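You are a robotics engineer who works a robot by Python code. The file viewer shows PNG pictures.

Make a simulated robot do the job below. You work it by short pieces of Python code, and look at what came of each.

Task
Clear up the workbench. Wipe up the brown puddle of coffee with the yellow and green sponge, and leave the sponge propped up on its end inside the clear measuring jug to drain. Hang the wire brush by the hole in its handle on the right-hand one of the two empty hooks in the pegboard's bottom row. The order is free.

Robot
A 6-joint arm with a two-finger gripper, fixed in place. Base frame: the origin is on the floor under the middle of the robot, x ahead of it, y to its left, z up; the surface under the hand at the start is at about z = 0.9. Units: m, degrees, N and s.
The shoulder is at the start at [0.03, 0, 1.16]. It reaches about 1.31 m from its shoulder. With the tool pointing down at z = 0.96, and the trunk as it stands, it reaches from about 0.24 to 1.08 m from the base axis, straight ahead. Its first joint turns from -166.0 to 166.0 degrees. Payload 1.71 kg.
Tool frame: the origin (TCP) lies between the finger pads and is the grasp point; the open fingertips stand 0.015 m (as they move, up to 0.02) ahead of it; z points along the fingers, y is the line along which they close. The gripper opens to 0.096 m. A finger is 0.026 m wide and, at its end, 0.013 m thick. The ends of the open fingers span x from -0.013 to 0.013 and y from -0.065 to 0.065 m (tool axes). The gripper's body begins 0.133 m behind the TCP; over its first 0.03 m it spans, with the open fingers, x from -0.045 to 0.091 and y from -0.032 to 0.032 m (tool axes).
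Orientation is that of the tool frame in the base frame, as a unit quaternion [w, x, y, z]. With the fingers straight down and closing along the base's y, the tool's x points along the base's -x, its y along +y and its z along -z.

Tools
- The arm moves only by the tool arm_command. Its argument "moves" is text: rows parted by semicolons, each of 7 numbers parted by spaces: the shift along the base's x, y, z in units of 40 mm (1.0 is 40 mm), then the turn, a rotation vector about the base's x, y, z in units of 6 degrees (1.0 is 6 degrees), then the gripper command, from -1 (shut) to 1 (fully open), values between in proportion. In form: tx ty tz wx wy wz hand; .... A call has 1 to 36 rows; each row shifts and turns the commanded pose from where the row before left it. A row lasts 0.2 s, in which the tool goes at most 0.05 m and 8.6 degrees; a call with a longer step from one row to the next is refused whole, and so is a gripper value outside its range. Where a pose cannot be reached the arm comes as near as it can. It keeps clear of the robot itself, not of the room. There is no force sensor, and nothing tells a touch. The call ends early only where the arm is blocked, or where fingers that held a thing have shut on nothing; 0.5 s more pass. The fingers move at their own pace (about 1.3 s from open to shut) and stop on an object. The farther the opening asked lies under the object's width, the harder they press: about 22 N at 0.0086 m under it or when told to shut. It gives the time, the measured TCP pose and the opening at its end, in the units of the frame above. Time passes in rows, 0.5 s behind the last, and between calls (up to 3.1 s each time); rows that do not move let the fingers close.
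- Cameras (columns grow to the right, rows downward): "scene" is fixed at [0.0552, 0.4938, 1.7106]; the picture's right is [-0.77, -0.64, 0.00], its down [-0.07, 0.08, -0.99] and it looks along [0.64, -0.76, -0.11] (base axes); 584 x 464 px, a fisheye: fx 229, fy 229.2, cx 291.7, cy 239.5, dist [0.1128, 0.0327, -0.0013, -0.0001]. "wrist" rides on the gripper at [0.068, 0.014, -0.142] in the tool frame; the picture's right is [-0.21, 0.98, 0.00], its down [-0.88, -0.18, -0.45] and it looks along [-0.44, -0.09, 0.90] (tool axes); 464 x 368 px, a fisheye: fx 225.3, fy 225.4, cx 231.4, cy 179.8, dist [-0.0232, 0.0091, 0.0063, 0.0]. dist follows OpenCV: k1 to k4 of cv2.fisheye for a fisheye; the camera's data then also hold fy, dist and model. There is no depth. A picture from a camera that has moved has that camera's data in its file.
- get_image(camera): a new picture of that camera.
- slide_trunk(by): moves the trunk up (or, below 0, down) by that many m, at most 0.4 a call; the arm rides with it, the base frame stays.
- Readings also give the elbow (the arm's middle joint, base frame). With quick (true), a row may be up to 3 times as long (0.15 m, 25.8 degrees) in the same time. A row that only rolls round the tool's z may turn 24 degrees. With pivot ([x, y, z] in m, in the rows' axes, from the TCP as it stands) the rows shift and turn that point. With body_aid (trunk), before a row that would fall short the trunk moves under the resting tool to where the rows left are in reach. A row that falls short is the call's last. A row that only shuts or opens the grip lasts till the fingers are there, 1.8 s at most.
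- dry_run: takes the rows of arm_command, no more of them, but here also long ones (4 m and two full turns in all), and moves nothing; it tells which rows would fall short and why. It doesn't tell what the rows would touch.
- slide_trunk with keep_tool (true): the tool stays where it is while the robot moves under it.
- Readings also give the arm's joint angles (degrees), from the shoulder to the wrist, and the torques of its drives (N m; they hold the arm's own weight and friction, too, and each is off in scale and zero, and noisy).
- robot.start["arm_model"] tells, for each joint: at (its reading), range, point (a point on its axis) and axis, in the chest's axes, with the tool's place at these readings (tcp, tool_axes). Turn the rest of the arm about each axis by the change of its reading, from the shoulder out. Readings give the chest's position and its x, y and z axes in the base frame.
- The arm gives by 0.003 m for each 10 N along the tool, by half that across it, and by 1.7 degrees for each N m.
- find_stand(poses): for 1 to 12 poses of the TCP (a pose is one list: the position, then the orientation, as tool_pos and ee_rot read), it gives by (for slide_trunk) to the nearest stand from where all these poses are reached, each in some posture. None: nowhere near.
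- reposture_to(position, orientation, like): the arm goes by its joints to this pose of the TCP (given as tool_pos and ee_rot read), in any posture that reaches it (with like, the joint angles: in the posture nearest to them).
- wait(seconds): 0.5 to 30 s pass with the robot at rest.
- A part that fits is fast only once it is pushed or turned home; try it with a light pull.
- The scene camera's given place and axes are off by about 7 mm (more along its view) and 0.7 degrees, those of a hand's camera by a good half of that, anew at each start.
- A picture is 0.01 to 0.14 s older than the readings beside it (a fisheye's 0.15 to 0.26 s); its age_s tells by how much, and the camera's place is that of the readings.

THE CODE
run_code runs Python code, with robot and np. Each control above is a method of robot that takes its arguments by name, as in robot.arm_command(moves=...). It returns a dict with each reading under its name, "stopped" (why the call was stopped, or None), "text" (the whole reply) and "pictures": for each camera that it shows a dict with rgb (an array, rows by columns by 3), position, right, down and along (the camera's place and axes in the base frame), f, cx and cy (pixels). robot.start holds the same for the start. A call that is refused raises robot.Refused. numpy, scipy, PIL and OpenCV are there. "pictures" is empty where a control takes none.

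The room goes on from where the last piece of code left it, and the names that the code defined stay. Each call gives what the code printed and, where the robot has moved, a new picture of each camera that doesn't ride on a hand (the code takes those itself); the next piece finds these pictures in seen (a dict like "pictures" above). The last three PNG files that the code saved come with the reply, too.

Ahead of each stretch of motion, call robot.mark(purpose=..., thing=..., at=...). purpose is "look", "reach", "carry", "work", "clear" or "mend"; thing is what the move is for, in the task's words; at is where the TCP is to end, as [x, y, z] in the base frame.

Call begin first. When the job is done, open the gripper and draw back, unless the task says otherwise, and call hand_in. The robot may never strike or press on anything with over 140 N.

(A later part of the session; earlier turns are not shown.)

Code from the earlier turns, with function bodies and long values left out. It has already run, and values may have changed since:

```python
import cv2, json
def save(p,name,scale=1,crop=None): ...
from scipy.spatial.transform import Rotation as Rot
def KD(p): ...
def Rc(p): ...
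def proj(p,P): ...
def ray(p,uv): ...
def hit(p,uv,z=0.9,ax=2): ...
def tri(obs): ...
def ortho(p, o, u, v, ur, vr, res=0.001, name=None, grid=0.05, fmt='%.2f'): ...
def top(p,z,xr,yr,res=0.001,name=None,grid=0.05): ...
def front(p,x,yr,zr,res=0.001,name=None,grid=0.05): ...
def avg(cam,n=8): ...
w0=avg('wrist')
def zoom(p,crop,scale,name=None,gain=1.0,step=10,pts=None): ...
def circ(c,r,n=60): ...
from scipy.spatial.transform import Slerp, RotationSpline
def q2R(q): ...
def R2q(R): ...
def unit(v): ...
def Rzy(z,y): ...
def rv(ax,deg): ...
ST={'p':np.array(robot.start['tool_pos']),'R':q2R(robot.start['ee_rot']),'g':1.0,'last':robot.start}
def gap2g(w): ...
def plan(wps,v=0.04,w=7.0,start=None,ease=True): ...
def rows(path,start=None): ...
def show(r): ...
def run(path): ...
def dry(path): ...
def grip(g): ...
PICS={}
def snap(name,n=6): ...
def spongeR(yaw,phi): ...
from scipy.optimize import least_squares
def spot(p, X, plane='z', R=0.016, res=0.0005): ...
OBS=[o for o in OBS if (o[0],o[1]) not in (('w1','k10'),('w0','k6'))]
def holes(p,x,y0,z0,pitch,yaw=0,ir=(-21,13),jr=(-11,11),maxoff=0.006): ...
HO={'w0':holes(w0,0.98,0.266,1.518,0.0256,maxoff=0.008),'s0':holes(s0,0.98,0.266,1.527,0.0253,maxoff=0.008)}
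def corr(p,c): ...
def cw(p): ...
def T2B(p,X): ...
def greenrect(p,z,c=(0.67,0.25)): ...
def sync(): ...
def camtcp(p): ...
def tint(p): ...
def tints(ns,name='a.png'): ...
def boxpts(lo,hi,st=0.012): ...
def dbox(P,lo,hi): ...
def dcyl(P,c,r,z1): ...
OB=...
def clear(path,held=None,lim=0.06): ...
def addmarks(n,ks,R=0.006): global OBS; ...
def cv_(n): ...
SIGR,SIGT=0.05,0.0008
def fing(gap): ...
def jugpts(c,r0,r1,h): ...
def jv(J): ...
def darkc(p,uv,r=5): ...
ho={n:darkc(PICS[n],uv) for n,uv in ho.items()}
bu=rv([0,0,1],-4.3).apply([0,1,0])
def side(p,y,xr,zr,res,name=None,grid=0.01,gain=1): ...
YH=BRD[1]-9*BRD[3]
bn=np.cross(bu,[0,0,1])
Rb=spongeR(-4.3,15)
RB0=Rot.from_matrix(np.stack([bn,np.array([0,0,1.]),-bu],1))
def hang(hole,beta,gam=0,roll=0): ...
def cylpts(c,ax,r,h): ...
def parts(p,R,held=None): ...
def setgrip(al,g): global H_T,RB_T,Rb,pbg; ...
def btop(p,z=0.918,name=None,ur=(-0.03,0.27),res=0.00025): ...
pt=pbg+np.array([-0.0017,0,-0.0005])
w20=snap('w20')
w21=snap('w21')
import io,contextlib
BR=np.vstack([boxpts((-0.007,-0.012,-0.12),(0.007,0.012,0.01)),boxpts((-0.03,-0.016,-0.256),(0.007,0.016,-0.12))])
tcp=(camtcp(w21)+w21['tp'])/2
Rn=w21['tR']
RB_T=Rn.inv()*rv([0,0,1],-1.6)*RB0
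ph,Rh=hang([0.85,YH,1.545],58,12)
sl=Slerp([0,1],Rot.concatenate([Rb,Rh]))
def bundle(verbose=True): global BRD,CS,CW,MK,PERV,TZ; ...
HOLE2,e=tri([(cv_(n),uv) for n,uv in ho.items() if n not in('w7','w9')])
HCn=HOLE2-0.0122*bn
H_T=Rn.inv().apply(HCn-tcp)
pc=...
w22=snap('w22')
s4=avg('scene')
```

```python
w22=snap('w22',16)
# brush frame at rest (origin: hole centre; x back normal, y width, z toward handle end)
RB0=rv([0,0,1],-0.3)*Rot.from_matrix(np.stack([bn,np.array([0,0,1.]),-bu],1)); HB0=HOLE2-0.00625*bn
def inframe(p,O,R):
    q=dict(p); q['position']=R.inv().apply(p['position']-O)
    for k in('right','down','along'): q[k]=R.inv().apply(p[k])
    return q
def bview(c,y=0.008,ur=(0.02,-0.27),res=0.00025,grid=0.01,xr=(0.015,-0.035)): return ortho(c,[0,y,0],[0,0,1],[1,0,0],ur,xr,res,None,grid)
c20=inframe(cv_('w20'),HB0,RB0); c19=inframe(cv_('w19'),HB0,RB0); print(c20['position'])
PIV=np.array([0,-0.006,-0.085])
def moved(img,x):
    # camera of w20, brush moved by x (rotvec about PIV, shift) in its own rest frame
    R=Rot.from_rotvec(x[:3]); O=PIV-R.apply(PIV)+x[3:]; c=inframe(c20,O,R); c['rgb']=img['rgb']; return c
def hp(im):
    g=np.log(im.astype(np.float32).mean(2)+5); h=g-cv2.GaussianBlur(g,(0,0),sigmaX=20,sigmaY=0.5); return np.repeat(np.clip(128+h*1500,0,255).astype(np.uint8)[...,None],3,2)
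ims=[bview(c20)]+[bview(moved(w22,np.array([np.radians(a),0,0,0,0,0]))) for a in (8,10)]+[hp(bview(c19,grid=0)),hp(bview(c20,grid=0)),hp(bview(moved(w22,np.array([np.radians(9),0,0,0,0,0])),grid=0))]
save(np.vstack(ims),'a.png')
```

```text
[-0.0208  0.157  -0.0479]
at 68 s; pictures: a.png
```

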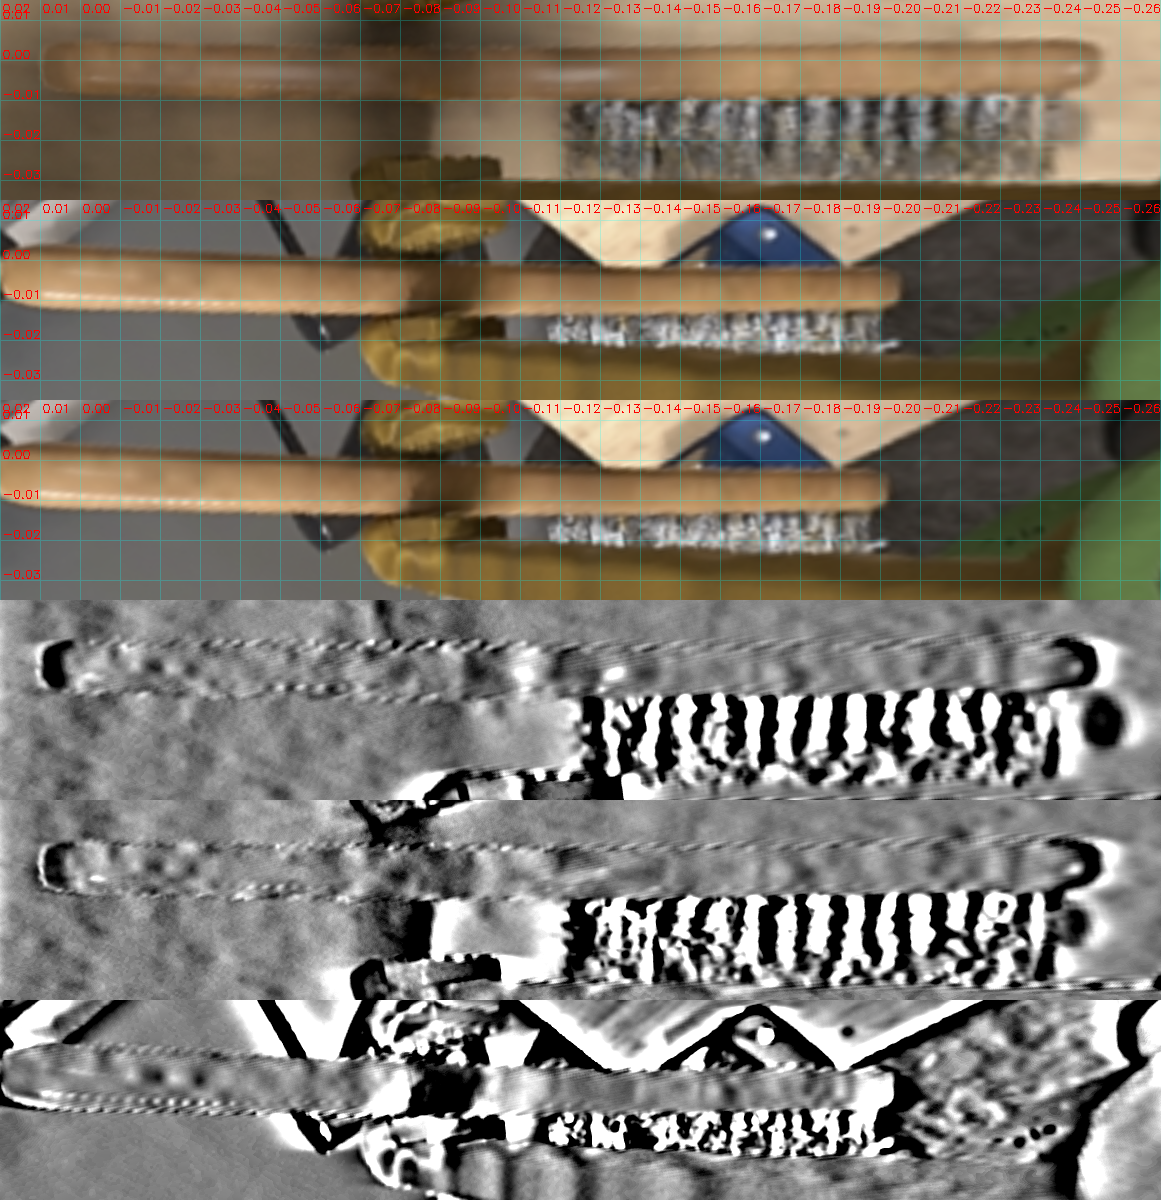

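```python
bn2=RB0.apply([1,0,0]); P0=HB0+bn2*0.0043
hs=[]
for n,uv in ho.items():
    c=cv_(n); d=ray(c,uv); X=c['position']+d*((P0-c['position'])@bn2)/(d@bn2); print(n,X)
    if n not in('w5','w7','w9'): hs.append(X)
HOLE3=np.mean(hs,0); HB0=HOLE3-0.0063*bn2; print(HB0)
c20=inframe(cv_('w20'),HB0,RB0); c19=inframe(cv_('w19'),HB0,RB0)
X0=lambda a:np.array([np.radians(a),np.radians(0.5),0,-0.0035,0,0])
ims=[bview(c20)]+[bview(moved(w22,X0(a))) for a in (-8,-11)]+[hp(bview(c20,grid=0)),hp(bview(moved(w22,X0(-9.5)),grid=0))]
save(np.vstack(ims),'a.png')
ims=[ortho(inframe(cv_(n),HB0,RB0),[0.0045,0,0],[0,0,1],[0,1,0],(0.02,-0.27),(0.03,-0.025),0.00025,None,0.01) for n in ('w2','w8','w14','w16')]
save(np.vstack(ims),'b.png')
```

```text
w1 [0.3762 0.1732 0.9138]
w2 [0.3762 0.1732 0.9158]
w3 [0.3762 0.1733 0.9164]
w4 [0.3762 0.1733 0.9167]
w5 [0.376  0.1711 0.9134]
w6 [0.3762 0.1734 0.9163]
w7 [0.3761 0.1729 0.914 ]
w8 [0.3762 0.1732 0.9161]
w9 [0.3763 0.1744 0.9164]
w10 [0.3762 0.1734 0.9164]
[0.3699 0.1738 0.9159]
at 68 s; pictures: a.png, b.png
```

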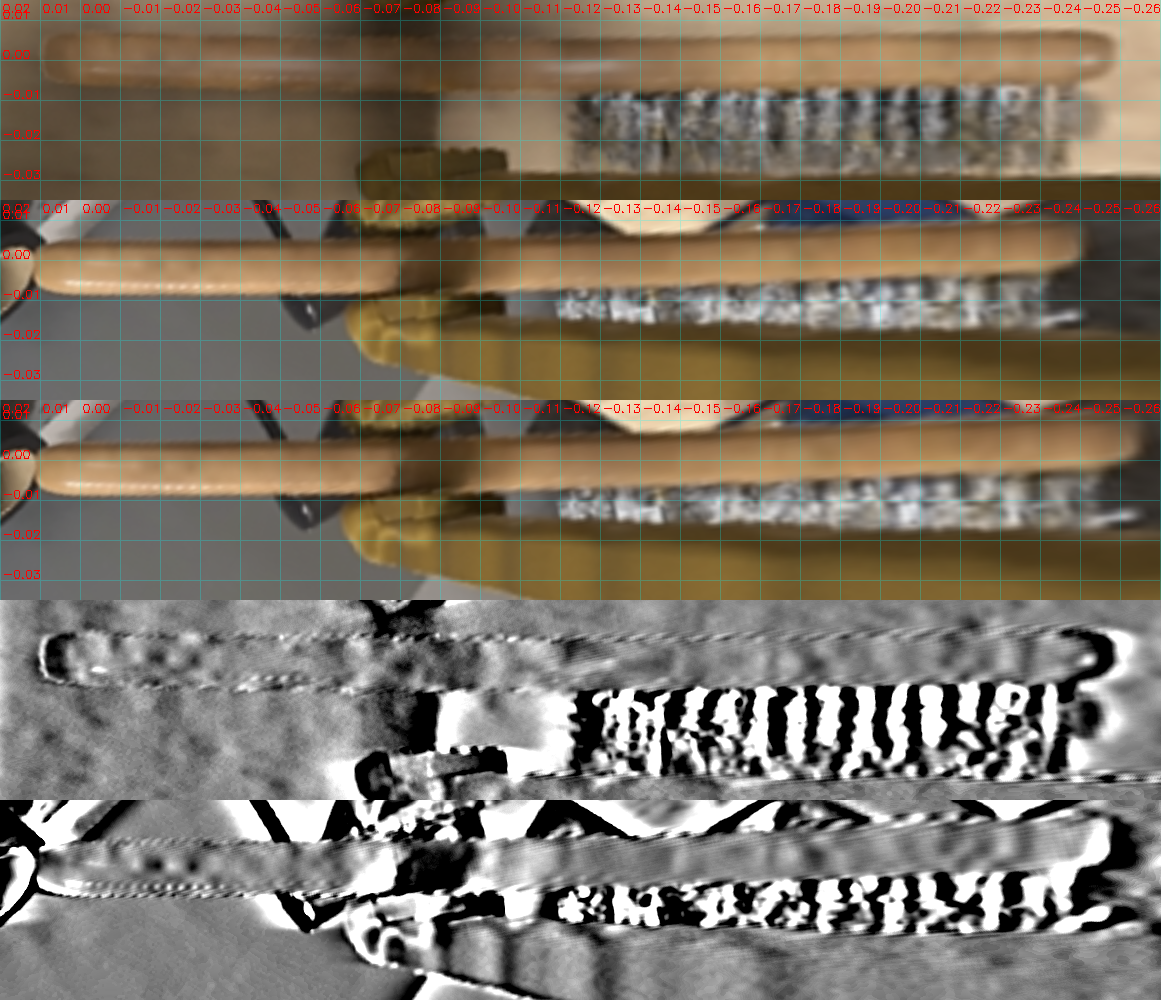

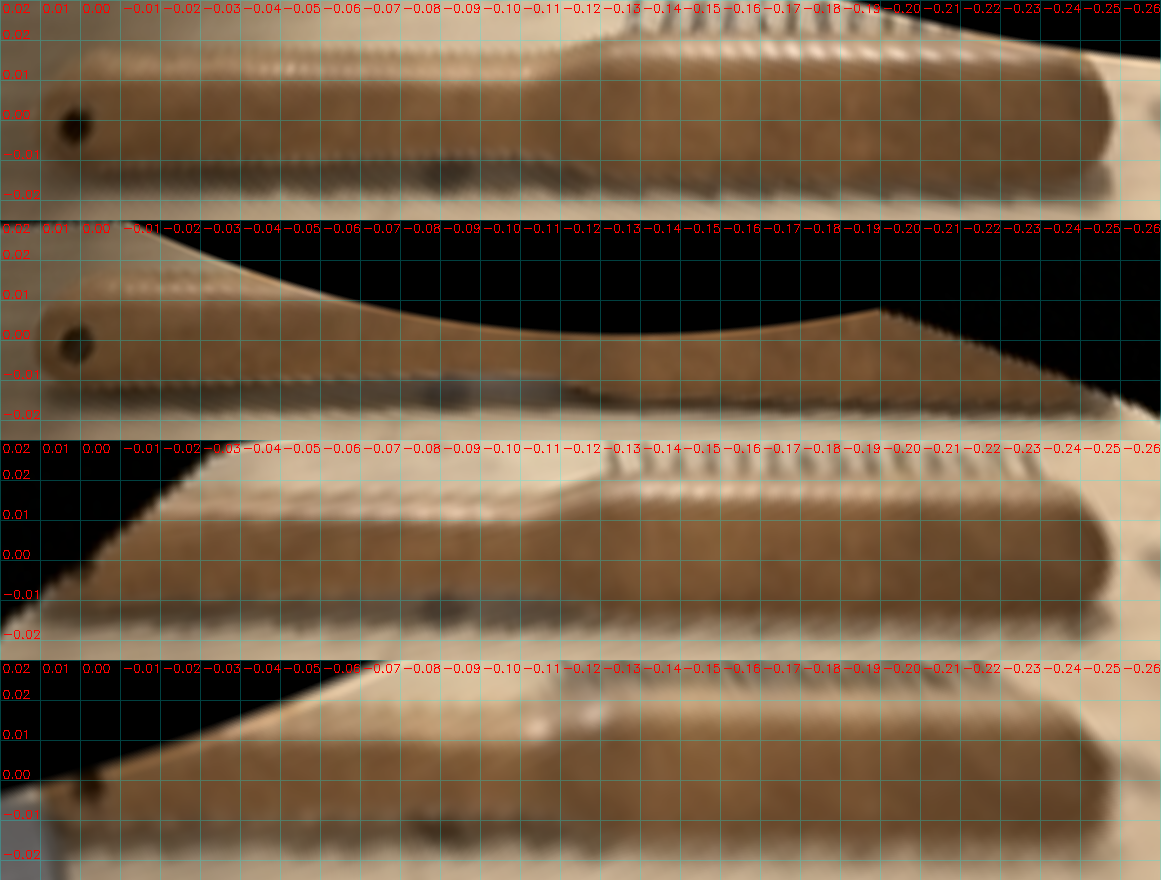

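```python
HB0[2]=0.9163; c20=inframe(cv_('w20'),HB0,RB0)
W=[p for n,p in PICS.items() if n[0]=='w']
CT=np.mean([p['tR'].inv().apply(p['position']-p['tp']) for p in W],0); CRT=Rot.concatenate([p['tR'].inv()*Rot.from_matrix(Rc(p).T) for p in W]).mean(); print(CT)
def camtool(): return CT+CRT.apply(CW[3:]),CRT*Rot.from_rotvec(CW[:3])
def toolpose(c):
    t,R=camtool(); Rt=Rot.from_matrix(Rc(c).T)*R.inv(); return c['position']-Rt.apply(t),Rt
def sethand(x):
    global H_T,RB_T,XB
    XB=np.array(x); p,R=toolpose(moved(w22,XB)); RB_T=R.inv(); H_T=-RB_T.apply(p); print('H_T',H_T,'u',RB_T.apply([0,0,1]),'n',RB_T.apply([1,0,0]))
sethand([np.radians(-10),np.radians(-0.3),0,-0.0035,0,0.0015])
YH=BRD[1]-9*BRD[3]; OB['clamp']=lambda P:dbox(P,(0.935,-0.06,1.53),(0.98,0.01,1.75))
for b,g,ro in ((58,8,0),(58,12,0),(45,10,0),(30,7,0),(30,10,0),(30,10,-8),(30,7,-10),(25,10,-8)):
    print(b,g,ro,end=' '); clear([hang([0.922,YH,1.508],b,g,ro)],lim=0.035)
ph,Rh=hang([0.878,YH,1.548],56,14)
pd=plan([(ph,Rh,-1)],v=0.03,w=5); clear(pd,H_T+RB_T.apply(BR),0.06); r=dry(pd)
```

```text
[ 0.0676  0.0142 -0.1424]
H_T [0.0836 0.0009 0.0105] u [ 1.      0.0077 -0.0004] n [ 0.0077 -1.     -0.0042]
58 8 0 {('body', 'wall'): (0.033, 0)}
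58 12 0 {}
45 10 0 {}
30 7 0 {('body', 'wall'): (0.029, 0), ('body', 'tape'): (0.034, 0), ('wrist', 'tape'): (0.01, 0), ('wrist', 'hook1'): (0.023, 0), ('wrist', 'wrench'): (0.031, 0)}
30 10 0 {('wrist', 'tape'): (0.022, 0), ('wrist', 'hook1'): (0.033, 0)}
30 10 -8 {('wrist', 'tape'): (0.03, 0)}
30 7 -10 {('wrist', 'shelf'): (0.031, 0), ('wrist', 'tape'): (0.022, 0)}
25 10 -8 {('body', 'tape'): (0.034, 0), ('wrist', 'tape'): (0.022, 0)}
{('held', 'clamp'): (0.046, 5)}
every row is in reach
at 68 s; pictures: scene
```

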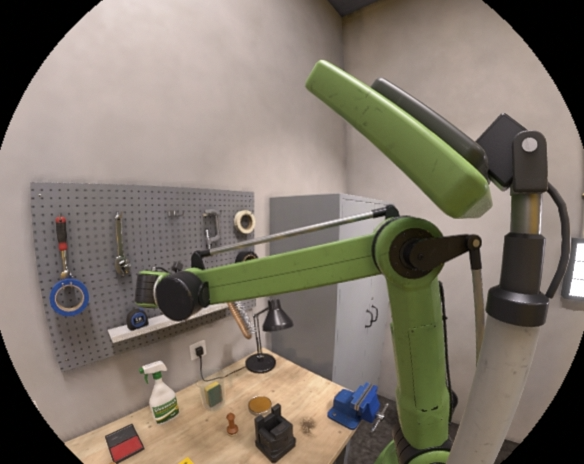

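```python
robot.mark(purpose='carry',thing='wire brush',at=hang([0.913,YH,1.532],56,8)[0].tolist())
run(pd); w23=snap('w23',16); print(camtcp(w23)-ST['p']); save(w23,'a.png',2.3)
zoom(w23,(60,0,240,120),6.5,'b.png')
s5=avg('scene',16); PICS['s5']=s5; zoom(s5,(150,220,270,330),9,'c.png')
```

```text
t 69.8 stopped None pos [0.8078, 0.0483, 1.5019] gap 0.0142 err mm [ 0.4  1.4 -1.2] deg [-0.33 -0.08  0.24]
  joints [-22.2, 25.8, 0.0, 95.8, -78.7, 103.8, -142.0] tq [0.01, -34.22, -0.64, -17.26, -1.41, 0.01, 0.21] trunk [-0.327, 0.063]
[-0.0001  0.0012 -0.0014]
at 70 s; pictures: scene, a.png, b.png, c.png
```

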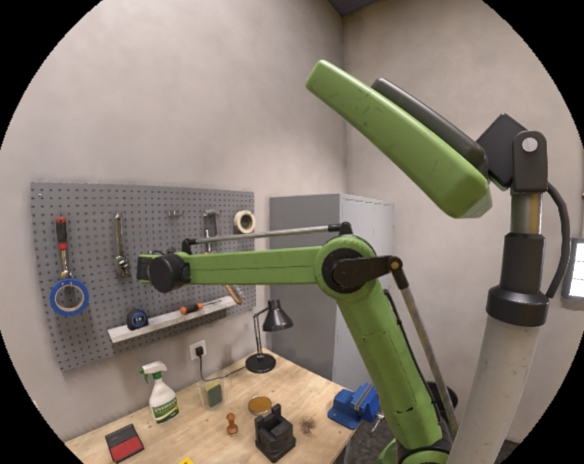

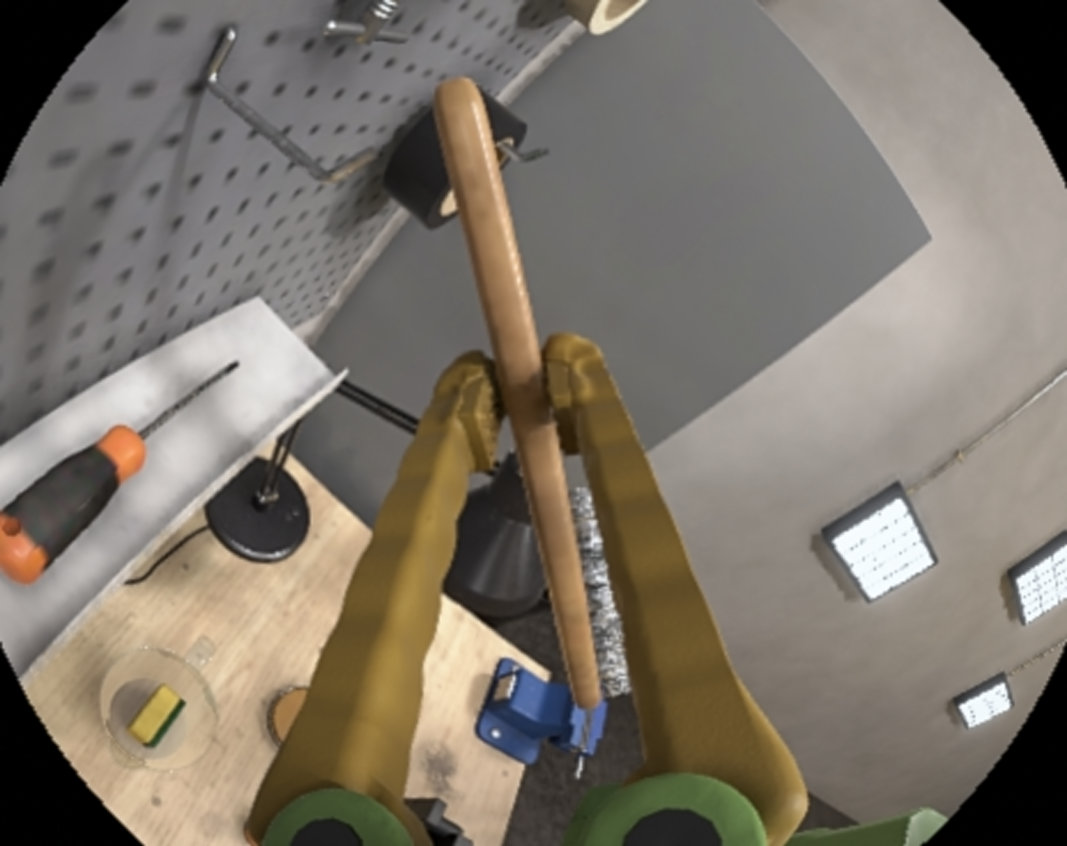

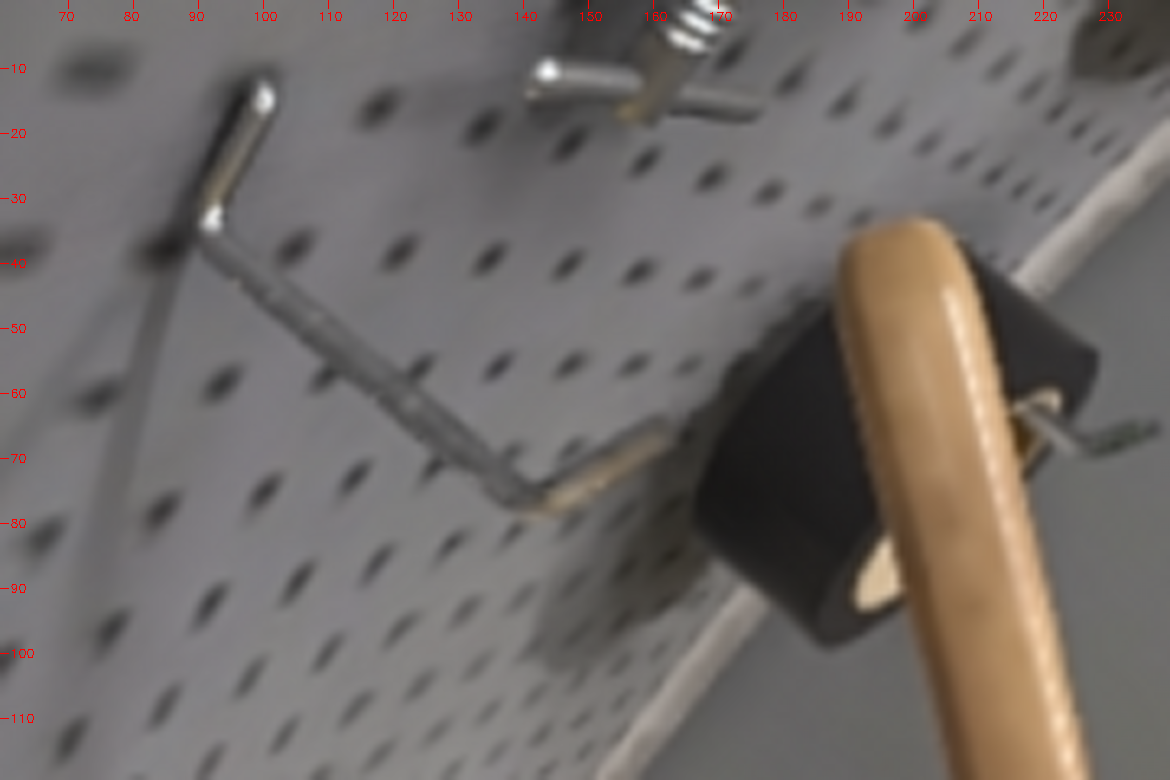

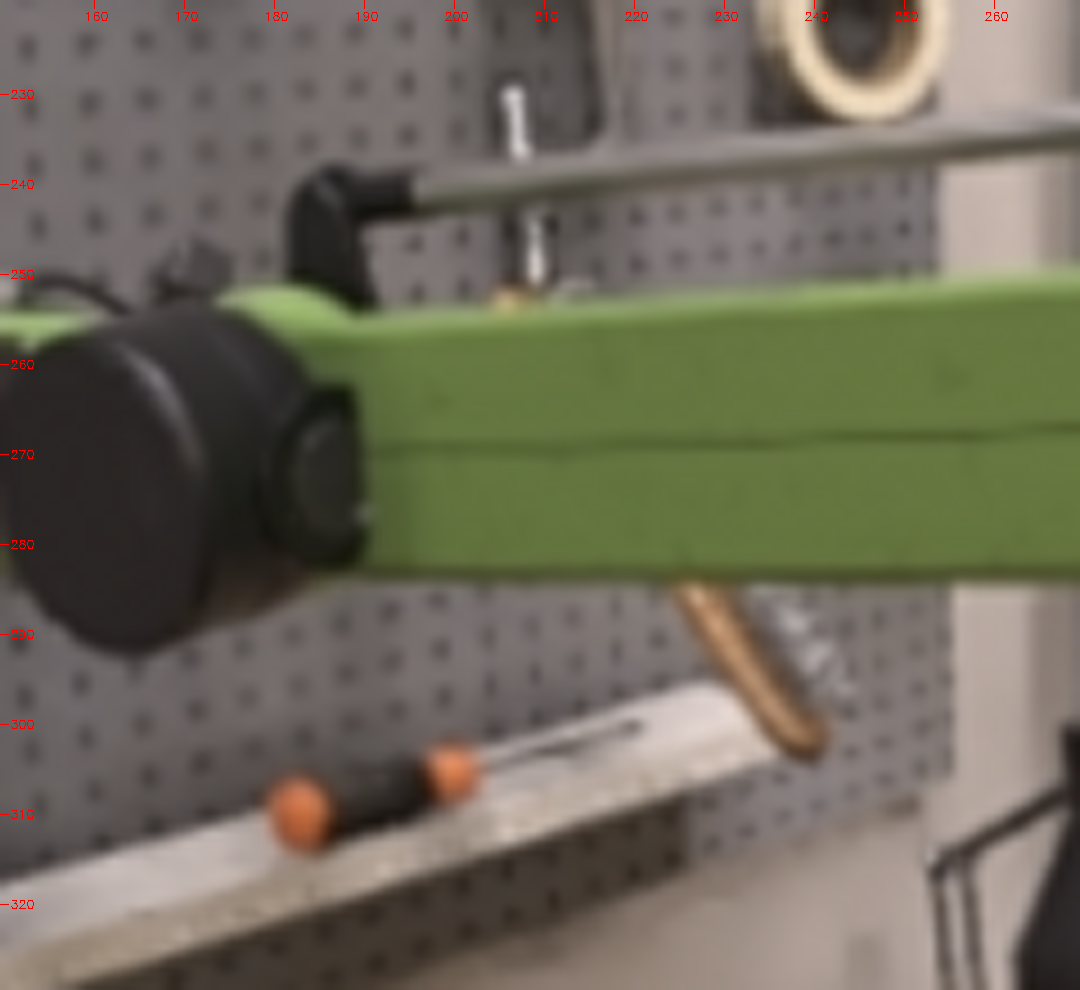

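```python
def holes2(p,ir=(-17,-6),jr=(-7,3)):
    out=[]; rgb=np.asarray(p['rgb'],np.float32); H,W=rgb.shape[:2]; g=rgb.mean(2)
    for i in range(*ir):
        for j in range(*jr):
            if i==-9 and j in(0,-1): continue
            X=np.array([BRD[0]+BRD[4]*i*BRD[3],BRD[1]+i*BRD[3],BRD[2]+j*BRD[3]]); uv=proj(p,X)
            nb=min(np.linalg.norm(proj(p,X+d)-uv) for d in ([0,-BRD[3],0],[0,0,-BRD[3]],[0,-BRD[3],-BRD[3]]))
            r=int(np.clip(nb*0.45,3,8)); u,v=np.round(uv).astype(int)
            if nb<6 or u<r+3 or v<r+3 or u>W-r-3 or v>H-r-3: continue
            s=g[v-2:v+3,u-2:u+3]; k=np.unravel_index(s.argmin(),s.shape); u+=k[1]-2; v+=k[0]-2
            c=rgb[v-r:v+r+1,u-r:u+r+1]; im=c.mean(2)
            if (c.max(2)-c.min(2)).max()>18 or im.min()<15 or im.max()>170: continue
            U,V=np.meshgrid(np.arange(-r,r+1.),np.arange(-r,r+1.)); M=U**2+V**2<=(r+0.5)**2
            def f(x):
                a=U-x[0];b=V-x[1]; return (x[3]+x[4]*U+x[5]*V-x[2]*np.exp(-(a*x[6]+b*x[8])**2-(b*x[7])**2)-im)[M]
            s=least_squares(f,[0,0,50,im.mean(),0,0,0.5,0.5,0],max_nfev=40)
            if s.x[2]>20 and np.std(s.fun)/s.x[2]<0.04 and np.hypot(*s.x[:2])<1.5: out.append((i,j,np.array([u,v])+s.x[:2]))
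    return out
def HP(h):
    ij=np.array([a[:2] for a in h]); return np.stack([BRD[0]+BRD[4]*ij[:,0]*BRD[3],BRD[1]+ij[:,0]*BRD[3],BRD[2]+ij[:,1]*BRD[3]],1),np.array([a[2] for a in h])
def pnp(n):
    PERV[n]=np.zeros(6)
    for it in range(2):
        h=holes2(cv_(n)); P,uv=HP(h); w=np.ones(2*len(h))
        for k in range(3):
            m=lambda x:((proj(corr(PICS[n],CW+x),P)-uv)/0.12).ravel()
            s=least_squares(lambda x:np.r_[m(x)*w,x[:3]/np.radians(0.06),x[3:]/0.001],PERV[n],x_scale=0.001); w=1/np.sqrt(1+(m(s.x)/2)**2); PERV[n]=s.x
    sd=np.sqrt(np.diag(np.linalg.inv(s.jac.T@s.jac)))
    print(n,len(h),'px rms',(m(s.x)*0.12).std().round(3),np.degrees(s.x[:3]).round(2),(s.x[3:]*1000).round(2),'sd',(sd[3:]*1000).round(2)); return h
HO['w23']=pnp('w23'); HO['w22']=pnp('w22')
addmarks('w23',['k1']); addmarks('w22',['k1','k9'])
bundle(); YH=BRD[1]-9*BRD[3]; print(YH,PERV['w23'])
side(cv_('w23'),YH,(0.86,0.98),(1.485,1.565),0.0001,'a.png',0.005,gain=2)
front(cv_('w23'),BRD[0],(-0.15,0.12),(1.33,1.56),0.0003,'b.png',0.05)
```

```text
w23 44 px rms 0.239 [-0.05  0.08  0.01] [ 3.14 -0.16 -1.24] sd [0.2  0.17 0.14]
w22 27 px rms 0.213 [0.01 0.06 0.05] [ 1.22  0.08 -1.45] sd [0.42 0.4  0.35]
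w23 k1 [1.5 0.5] 61 4.3 True
w22 k1 [-0.3  1.4] 59 3.5 True
w22 k9 [2.  1.5] 70 7.1 True
rms 0.7017856069302687 wrist deg [ 0.1804  0.1773 -0.0221] mm [3.6524 3.8247 5.5041] [0.4872 0.3536 0.5113]
table 0.9011322215869836 0.0005120328710100938 board [ 0.9746  0.2648  1.5194  0.0253 -0.0004] 25.326150165855662 [0.0006 0.0005 0.0006 0.     0.0007]
per view sd [0.0297 0.04   0.0425] [0.6674 0.7063 0.8875]
0.0368679223693088 [-0.0003  0.0008  0.0008  0.002   0.0002 -0.0008]
at 70 s; pictures: a.png, b.png
```

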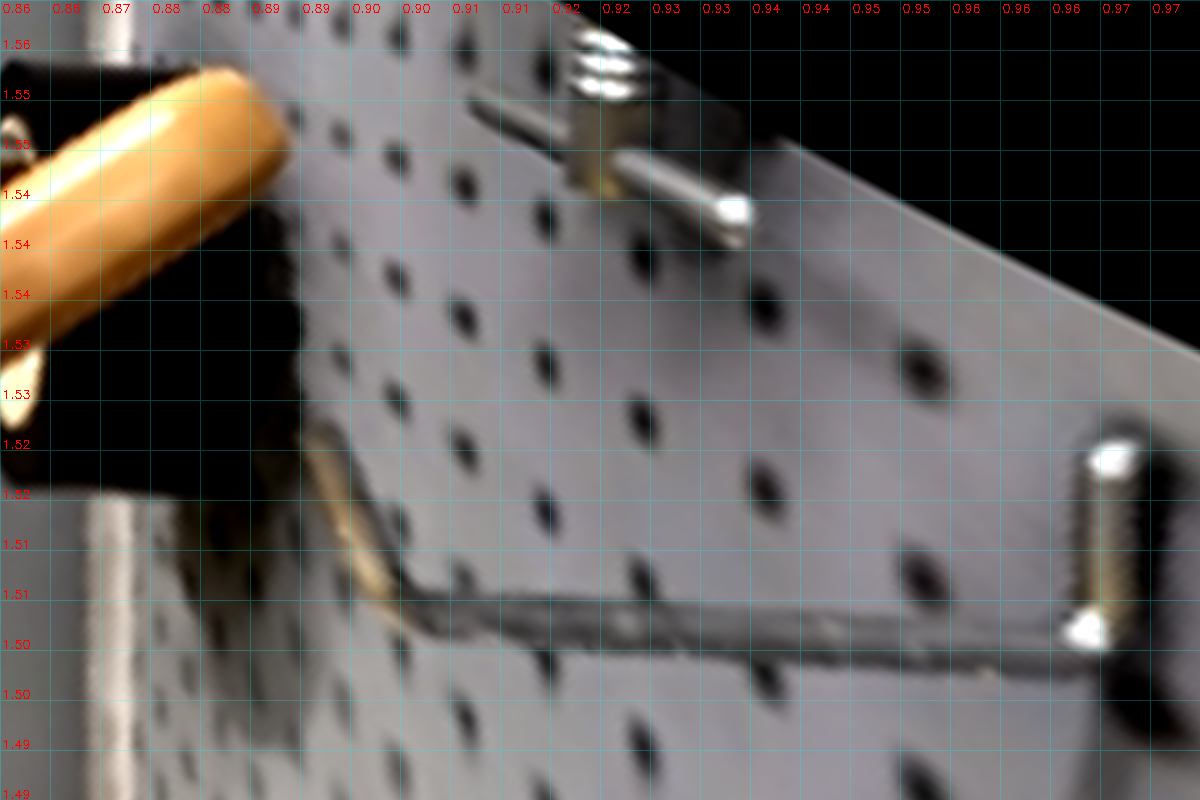

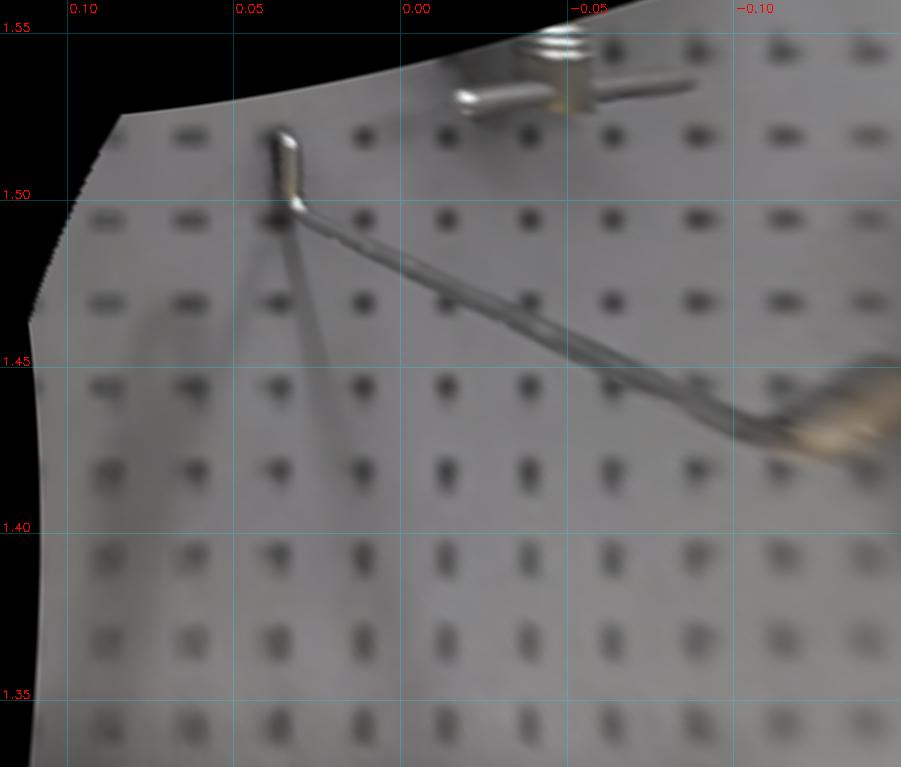

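```python
from scipy.ndimage import map_coordinates, gaussian_filter, gaussian_filter1d
def hw(s): return np.interp(-s,[-0.011,-0.008,0,0.01,0.03,0.10,0.112,0.135,0.235,0.245,0.257],[0,0.007,0.011,0.012,0.012,0.011,0.0115,0.0165,0.0165,0.014,0])
def sample(c,P,ch=None):
    m=proj(c,P); im=np.asarray(c['rgb'],float); im=im.mean(2) if ch is None else im@np.array(ch,float)
    return map_coordinates(im,[m[...,1],m[...,0]],order=3,mode='nearest')
SS=np.arange(0.005,-0.25,-0.00025); XX=np.arange(-0.0045,0.00451,0.00025)
def tex(c):
    S,X=np.meshgrid(SS,XX); Y=hw(S)-X**2/(2*0.008); g=np.log(sample(c,np.stack([X,Y,S],-1))+5)
    return gaussian_filter(g,(1.5,1.5))-gaussian_filter(g,(1.5,14))
def edges(c,ss):
    out=[]
    xs=np.arange(-0.011,0.011,0.0001)
    for s in ss:
        S,X=np.meshgrid(s+np.linspace(-0.004,0.004,17),xs); Y=np.where(X>0,hw(S)-0.004,-hw(S)+0.004)*np.clip(abs(X)/0.003,0,1)
        P=np.stack([X,Y,S],-1); g=np.stack([sample(c,P,e).mean(1) for e in np.eye(3)],1); d=np.linalg.norm(np.gradient(gaussian_filter1d(g,2,axis=0),axis=0),axis=1)
        a=xs[np.where(xs<-0.0045,d,0).argmax()]; b=xs[np.where(xs>0.0045,d,0).argmax()]; out.append((a*1000,b*1000))
    return np.array(out).T
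ss=[0,-0.01,-0.02,-0.035,-0.05,-0.105,-0.15,-0.19,-0.23]
X21=np.array([0,np.radians(-1.7),0,-0.0035,0,0.0005])
CC={'w19':inframe(cv_('w19'),HB0,RB0),'w20':c20,'w21':moved(w21,X21),'w22':moved(w22,XB),'w23':moved(w23,XB)}
for n,c in CC.items(): print(n); print(edges(c,ss).round(1))
T={n:tex(c) for n,c in CC.items()}
im=np.vstack([np.vstack([np.clip(128+t*3000,0,255),np.zeros((4,t.shape[1]))]) for t in T.values()]).astype(np.uint8)
save(np.vstack([im[:,:510],im[:,510:1020]]),'a.png',2.4)
save(np.vstack([bview(c) for c in CC.values()]),'b.png')
```

```text
w19
[[-5.5 -6.  -4.5 -6.2 -4.5 -6.9 -7.9 -4.7 -6.1]
 [ 6.9  6.7  6.7  6.3  6.2  5.1  5.3  6.   6.9]]
w20
[[-5.  -5.4 -5.6 -5.6 -4.5 -6.4 -9.1 -7.  -5.4]
 [ 6.9  6.9  6.7  6.2  5.9  6.   5.   5.8  6.7]]
w21
[[-6.3 -6.2 -6.5 -6.7 -7.2 -8.4 -7.9 -7.5 -5.2]
 [ 6.5  6.2  5.9  5.6  5.3  6.2  5.3  6.2  7.3]]
w22
[[-6.7 -6.8 -6.8 -7.  -7.  -7.7 -6.3 -5.8 -4.5]
 [ 6.1  5.5  5.5  5.5  6.   5.2  5.7  7.4 10. ]]
w23
[[-6.8 -6.8 -6.8 -6.9 -6.8 -7.5 -6.2 -5.7 -4.5]
 [ 6.4  6.2  5.5  5.2  5.4  4.9  6.5  7.5  8.6]]
at 70 s; pictures: a.png, b.png
```

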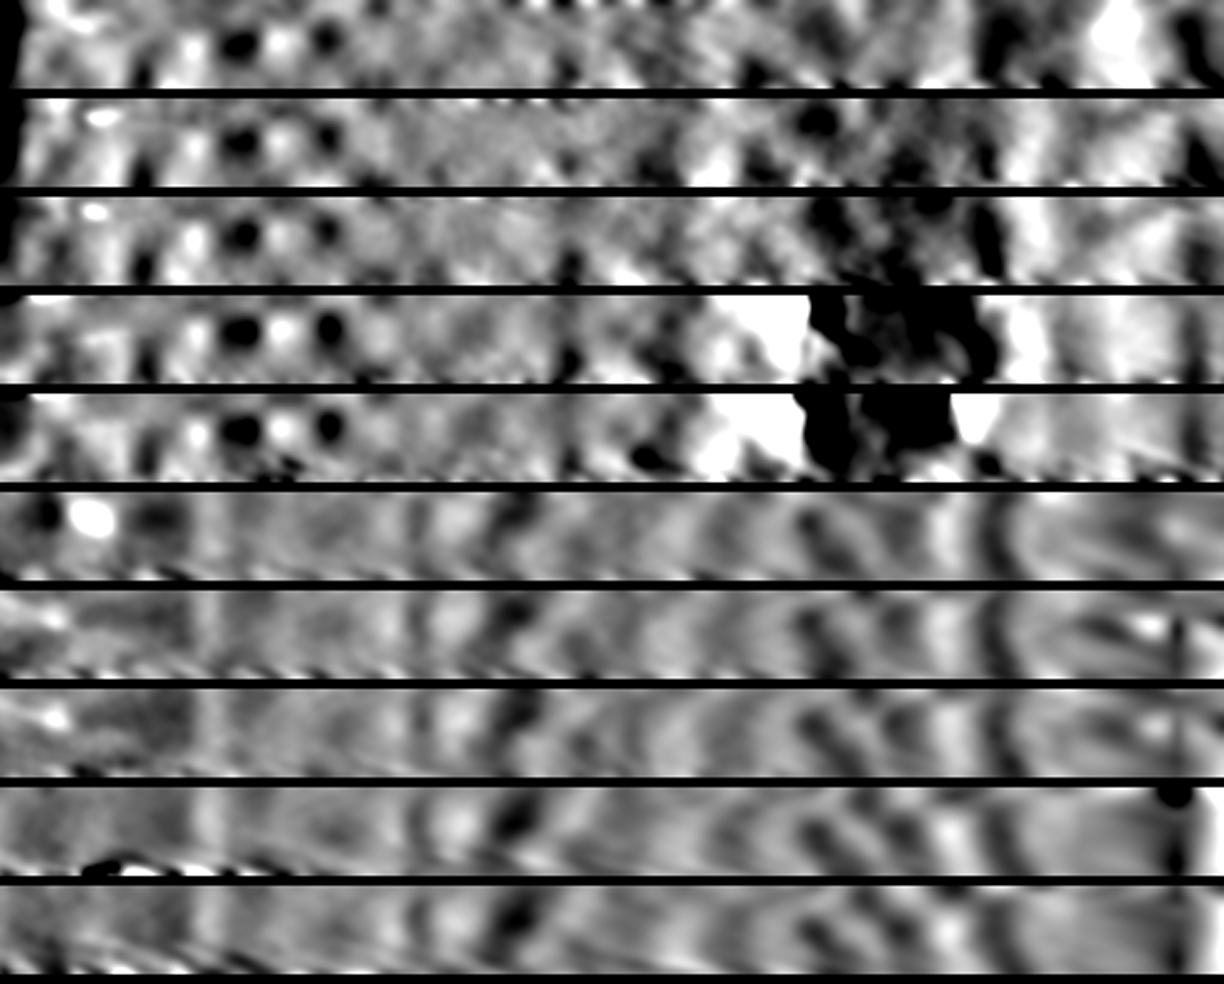

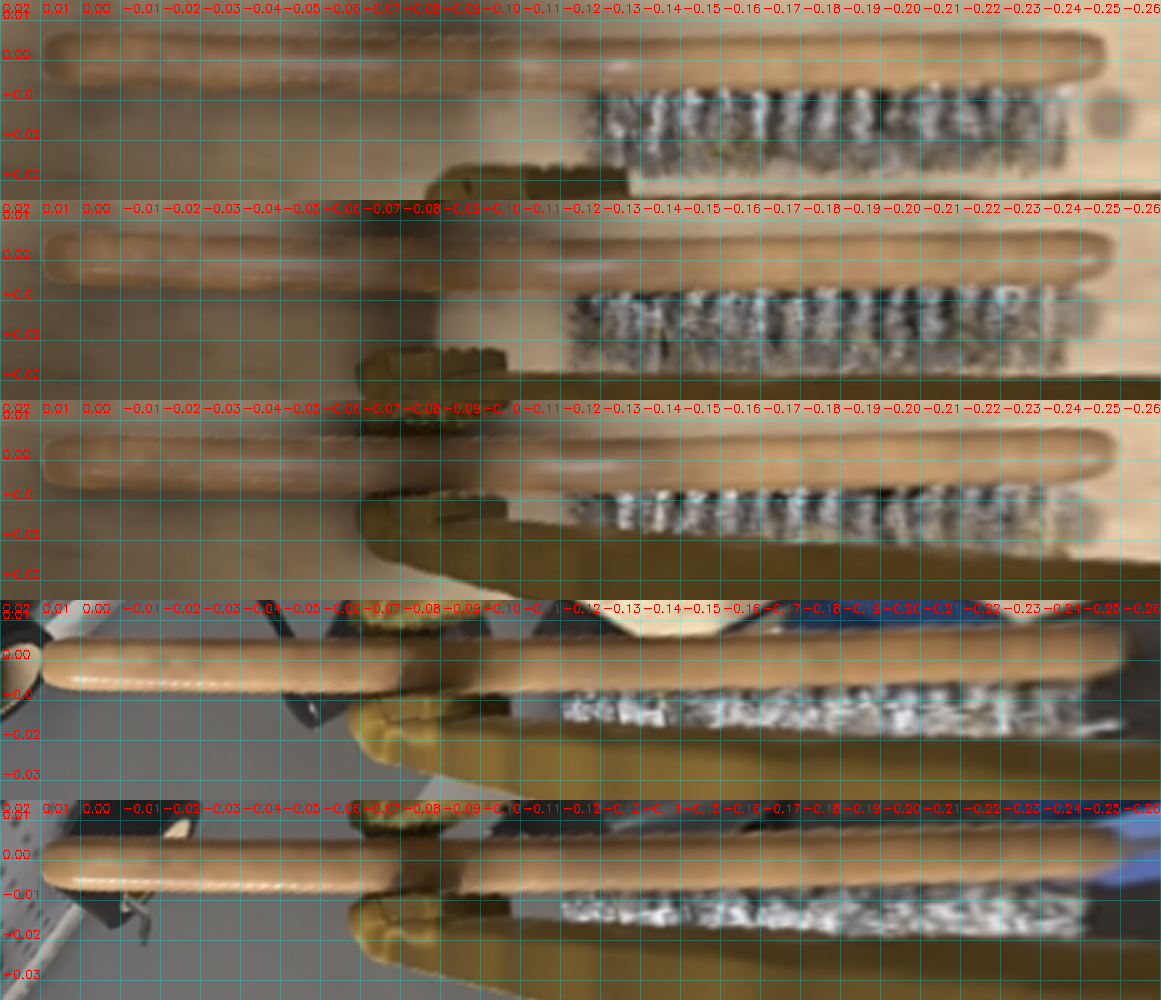

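```python
SEG=[(SS<-0.006)&(SS>-0.06),(SS<-0.138)&(SS>-0.18),(SS<-0.18)&(SS>-0.232)]
def feat(c):
    t=tex(c)[5:-5]; return np.concatenate([(t[:,m]/t[:,m].std()).ravel() for m in SEG])
def fitpose(img,x0,ref,free=(0,1,3,4,5)):
    free=list(free); sc=np.array([0.01,0.01,0.01,0.001,0.001,0.001])
    def f(y):
        x=np.array(x0,float); x[free]+=y*sc[free]; return feat(moved(img,x))-ref
    s=least_squares(f,np.zeros(len(free)),jac=lambda y:np.stack([(f(y+0.03*e)-f(y-0.03*e))/0.06 for e in np.eye(len(free))],1),max_nfev=40,loss='soft_l1')
    x=np.array(x0,float); x[free]+=s.x*sc[free]; R=Rot.from_rotvec(x[:3]); print('rms %.2f'%s.fun.std(),np.degrees(x[:3]).round(2),(x[3:]*1000).round(2),'hole shift',((PIV-R.apply(PIV)+x[3:])*1000).round(2)); return x
F20=feat(c20); F19=feat(CC['w19'])
X21=fitpose(w21,X21,F20); F21=feat(moved(w21,X21)); _=fitpose(w20,np.zeros(6),F19)
REF=(F20+F21)/2
for im in (w22,w23):
    for ref in (F20,F21,F19): x=fitpose(im,XB+[0,-0.006,0,-0.0003,0,0],ref)
XBn=fitpose(w23,x,REF)
for n in ('w22','w23'):
    P,uv=HP(HO[n]); e=proj(cv_(n),P)-uv; print(n,[(h[0],h[1],*a.round(1).tolist()) for h,a in zip(HO[n],e)])
```

```text
rms 0.36 [-0.04 -2.02  0.  ] [-3.82  0.59  0.45] hole shift [-6.81  0.65  0.4 ]
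rms 0.40 [0.08 0.03 0.  ] [-0.03 -0.37 -0.12] hole shift [ 0.02 -0.5  -0.11]
rms 0.47 [-9.75 -0.94  0.  ] [-3.57 -0.14  1.34] hole shift [-4.95 14.16 -0.92]
rms 0.42 [-9.72 -0.9   0.  ] [-3.59 -0.18  1.38] hole shift [-4.91 14.08 -0.86]
rms 0.40 [-9.65 -0.91  0.  ] [-3.52 -0.58  1.24] hole shift [-4.85 13.58 -0.98]
rms 0.44 [-9.79 -0.96  0.  ] [-3.58 -0.25  1.26] hole shift [-4.99 14.11 -1.01]
rms 0.43 [-9.8  -0.91  0.  ] [-3.66 -0.16  1.32] hole shift [-5.   14.23 -0.95]
rms 0.43 [-9.76 -0.91  0.  ] [-3.6  -0.5   1.19] hole shift [-4.94 13.82 -1.07]
rms 0.40 [-9.79 -0.93  0.  ] [-3.62 -0.21  1.29] hole shift [-5.   14.16 -0.98]
w22 [(-17, -7, 0.1, 0.1), (-17, -5, 0.3, -0.3), (-16, -7, -0.2, 0.2), (-16, -6, -0.1, -0.1), (-15, -7, -0.1, 0.1), (-15, -6, -0.2, 0.0), (-15, -4, 0.1, 0.3), (-14, -7, -0.0, 0.1), (-14, -6, -0.0, -0.0), (-13, -7, 0.2, -0.0), (-13, -6, 0.3, -0.2), (-13, -5, 0.3, -0.3), (-13, -4, 0.2, -0.0), (-13, -3, 0.1, 0.3), (-12, -7, 0.1, 0.1), (-12, -6, 0.1, -0.1), (-12, -5, 0.3, -0.4), (-12, -4, 0.1, -0.1), (-12, -3, -0.1, 0.3), (-11, -7, -0.1, 0.1), (-11, -5, -0.0, -0.3), (-11, -4, -0.1, -0.2), (-11, -3, -0.3, 0.3), (-10, -7, -0.3, 0.1), (-10, -6, -0.3, -0.1), (-10, -5, -0.2, -0.3), (-10, -3, -0.5, 0.3)]
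w23 [(-17, -7, -0.1, 0.3), (-17, -5, 0.2, 0.1), (-16, -7, -0.2, 0.3), (-16, -6, -0.0, 0.1), (-16, -2, -0.2, 0.2), (-16, 0, -0.1, -0.1), (-16, 1, 0.0, -0.2), (-16, 2, 0.0, 0.0), (-15, -7, -0.1, 0.1), (-15, -6, -0.0, 0.1), (-15, -5, -0.1, 0.2), (-15, -2, -0.4, 0.3), (-15, -1, -0.3, 0.1), (-15, 0, -0.1, -0.2), (-15, 1, 0.2, -0.2), (-14, -7, 0.1, -0.0), (-14, -6, 0.0, 0.1), (-14, -5, 0.1, 0.1), (-14, -2, -0.2, 0.3), (-14, -1, -0.1, 0.0), (-14, 0, 0.2, -0.2), (-14, 1, 0.4, -0.2), (-13, -7, 0.2, -0.0), (-13, -6, 0.4, -0.3), (-13, -5, 0.4, -0.4), (-13, -4, 0.3, -0.1), (-13, -2, 0.1, 0.2), (-13, -1, 0.2, 0.0), (-13, 0, 0.3, -0.2), (-12, -7, 0.1, 0.0), (-12, -6, 0.2, -0.1), (-12, -5, 0.3, -0.4), (-12, -4, 0.2, -0.1), (-12, -3, -0.0, 0.2), (-12, -1, 0.1, -0.0), (-11, -5, 0.1, -0.3), (-11, -4, -0.2, -0.0), (-11, -3, -0.3, 0.3), (-11, -1, -0.2, -0.0), (-10, -6, -0.3, -0.1), (-10, -5, -0.3, 0.0), (-10, -3, -0.6, 0.4), (-10, -2, -0.5, 0.3), (-8, -1, 0.8, -0.2)]
at 70 s; pictures: none, as the robot has not moved
```

```python
XBn[3]+=0.0005   # centre of thickness at the hole
sethand(XBn); print(edges(moved(w23,XB),ss).round(1))
A=cv_('w0'); g=np.asarray(w0['rgb'],float).mean(2)
for uv,x in (((289.5,308.4),0.8915),((288.8,317.1),0.969),((289.8,323.5),0.970)):
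    u,v=np.round(uv).astype(int); s=np.clip(g[v-2:v+3,u-2:u+3]-135,0,None); yy,xx=np.mgrid[v-2:v+3,u-2:u+3]; c=np.array([(xx*s).sum(),(yy*s).sum()])/s.sum(); print(c,hit(A,c,x,0))
q=dict(A); q['rgb']=np.clip((np.asarray(A['rgb'],float)-120)*3+125,0,255).astype(np.uint8)
a=ortho(q,[0,0,1.502],[0,1,0],[1,0,0],(0.06,0.015),(0.99,0.88),0.00015,None,0.005,'%.3f')
q=dict(cv_('w23')); q['rgb']=np.clip((np.asarray(q['rgb'],float)-110)*2.5+125,0,255).astype(np.uint8)
b=ortho(q,[BRD[0],0,0],[0,1,0],[0,0,1],(0.075,0.0),(1.54,1.43),0.00015,None,0.005,'%.3f')
save(np.hstack([a[:730],b[:730]]),'a.png')
ortho(q,[0,YH,0],[1,0,0],[0,0,1],(0.882,0.93),(1.53,1.494),0.00004,'b.png',0.002,'%.3f')
```

```text
H_T [0.0833 0.0017 0.011 ] u [0.9998 0.018  0.003 ] n [ 0.018  -0.9998 -0.0029]
[[-6.2 -6.3 -6.5 -6.7 -6.8 -8.1 -7.3 -7.2 -6.3]
 [ 7.   6.7  5.9  5.4  5.4  9.4  5.4  6.   6.6]]
[289.5017 308.3891] [0.8915 0.0372 1.5222]
[289. 317.] [0.969  0.0383 1.5024]
[290.     323.5238] [0.97   0.0378 1.52  ]
at 70 s; pictures: a.png, b.png
```

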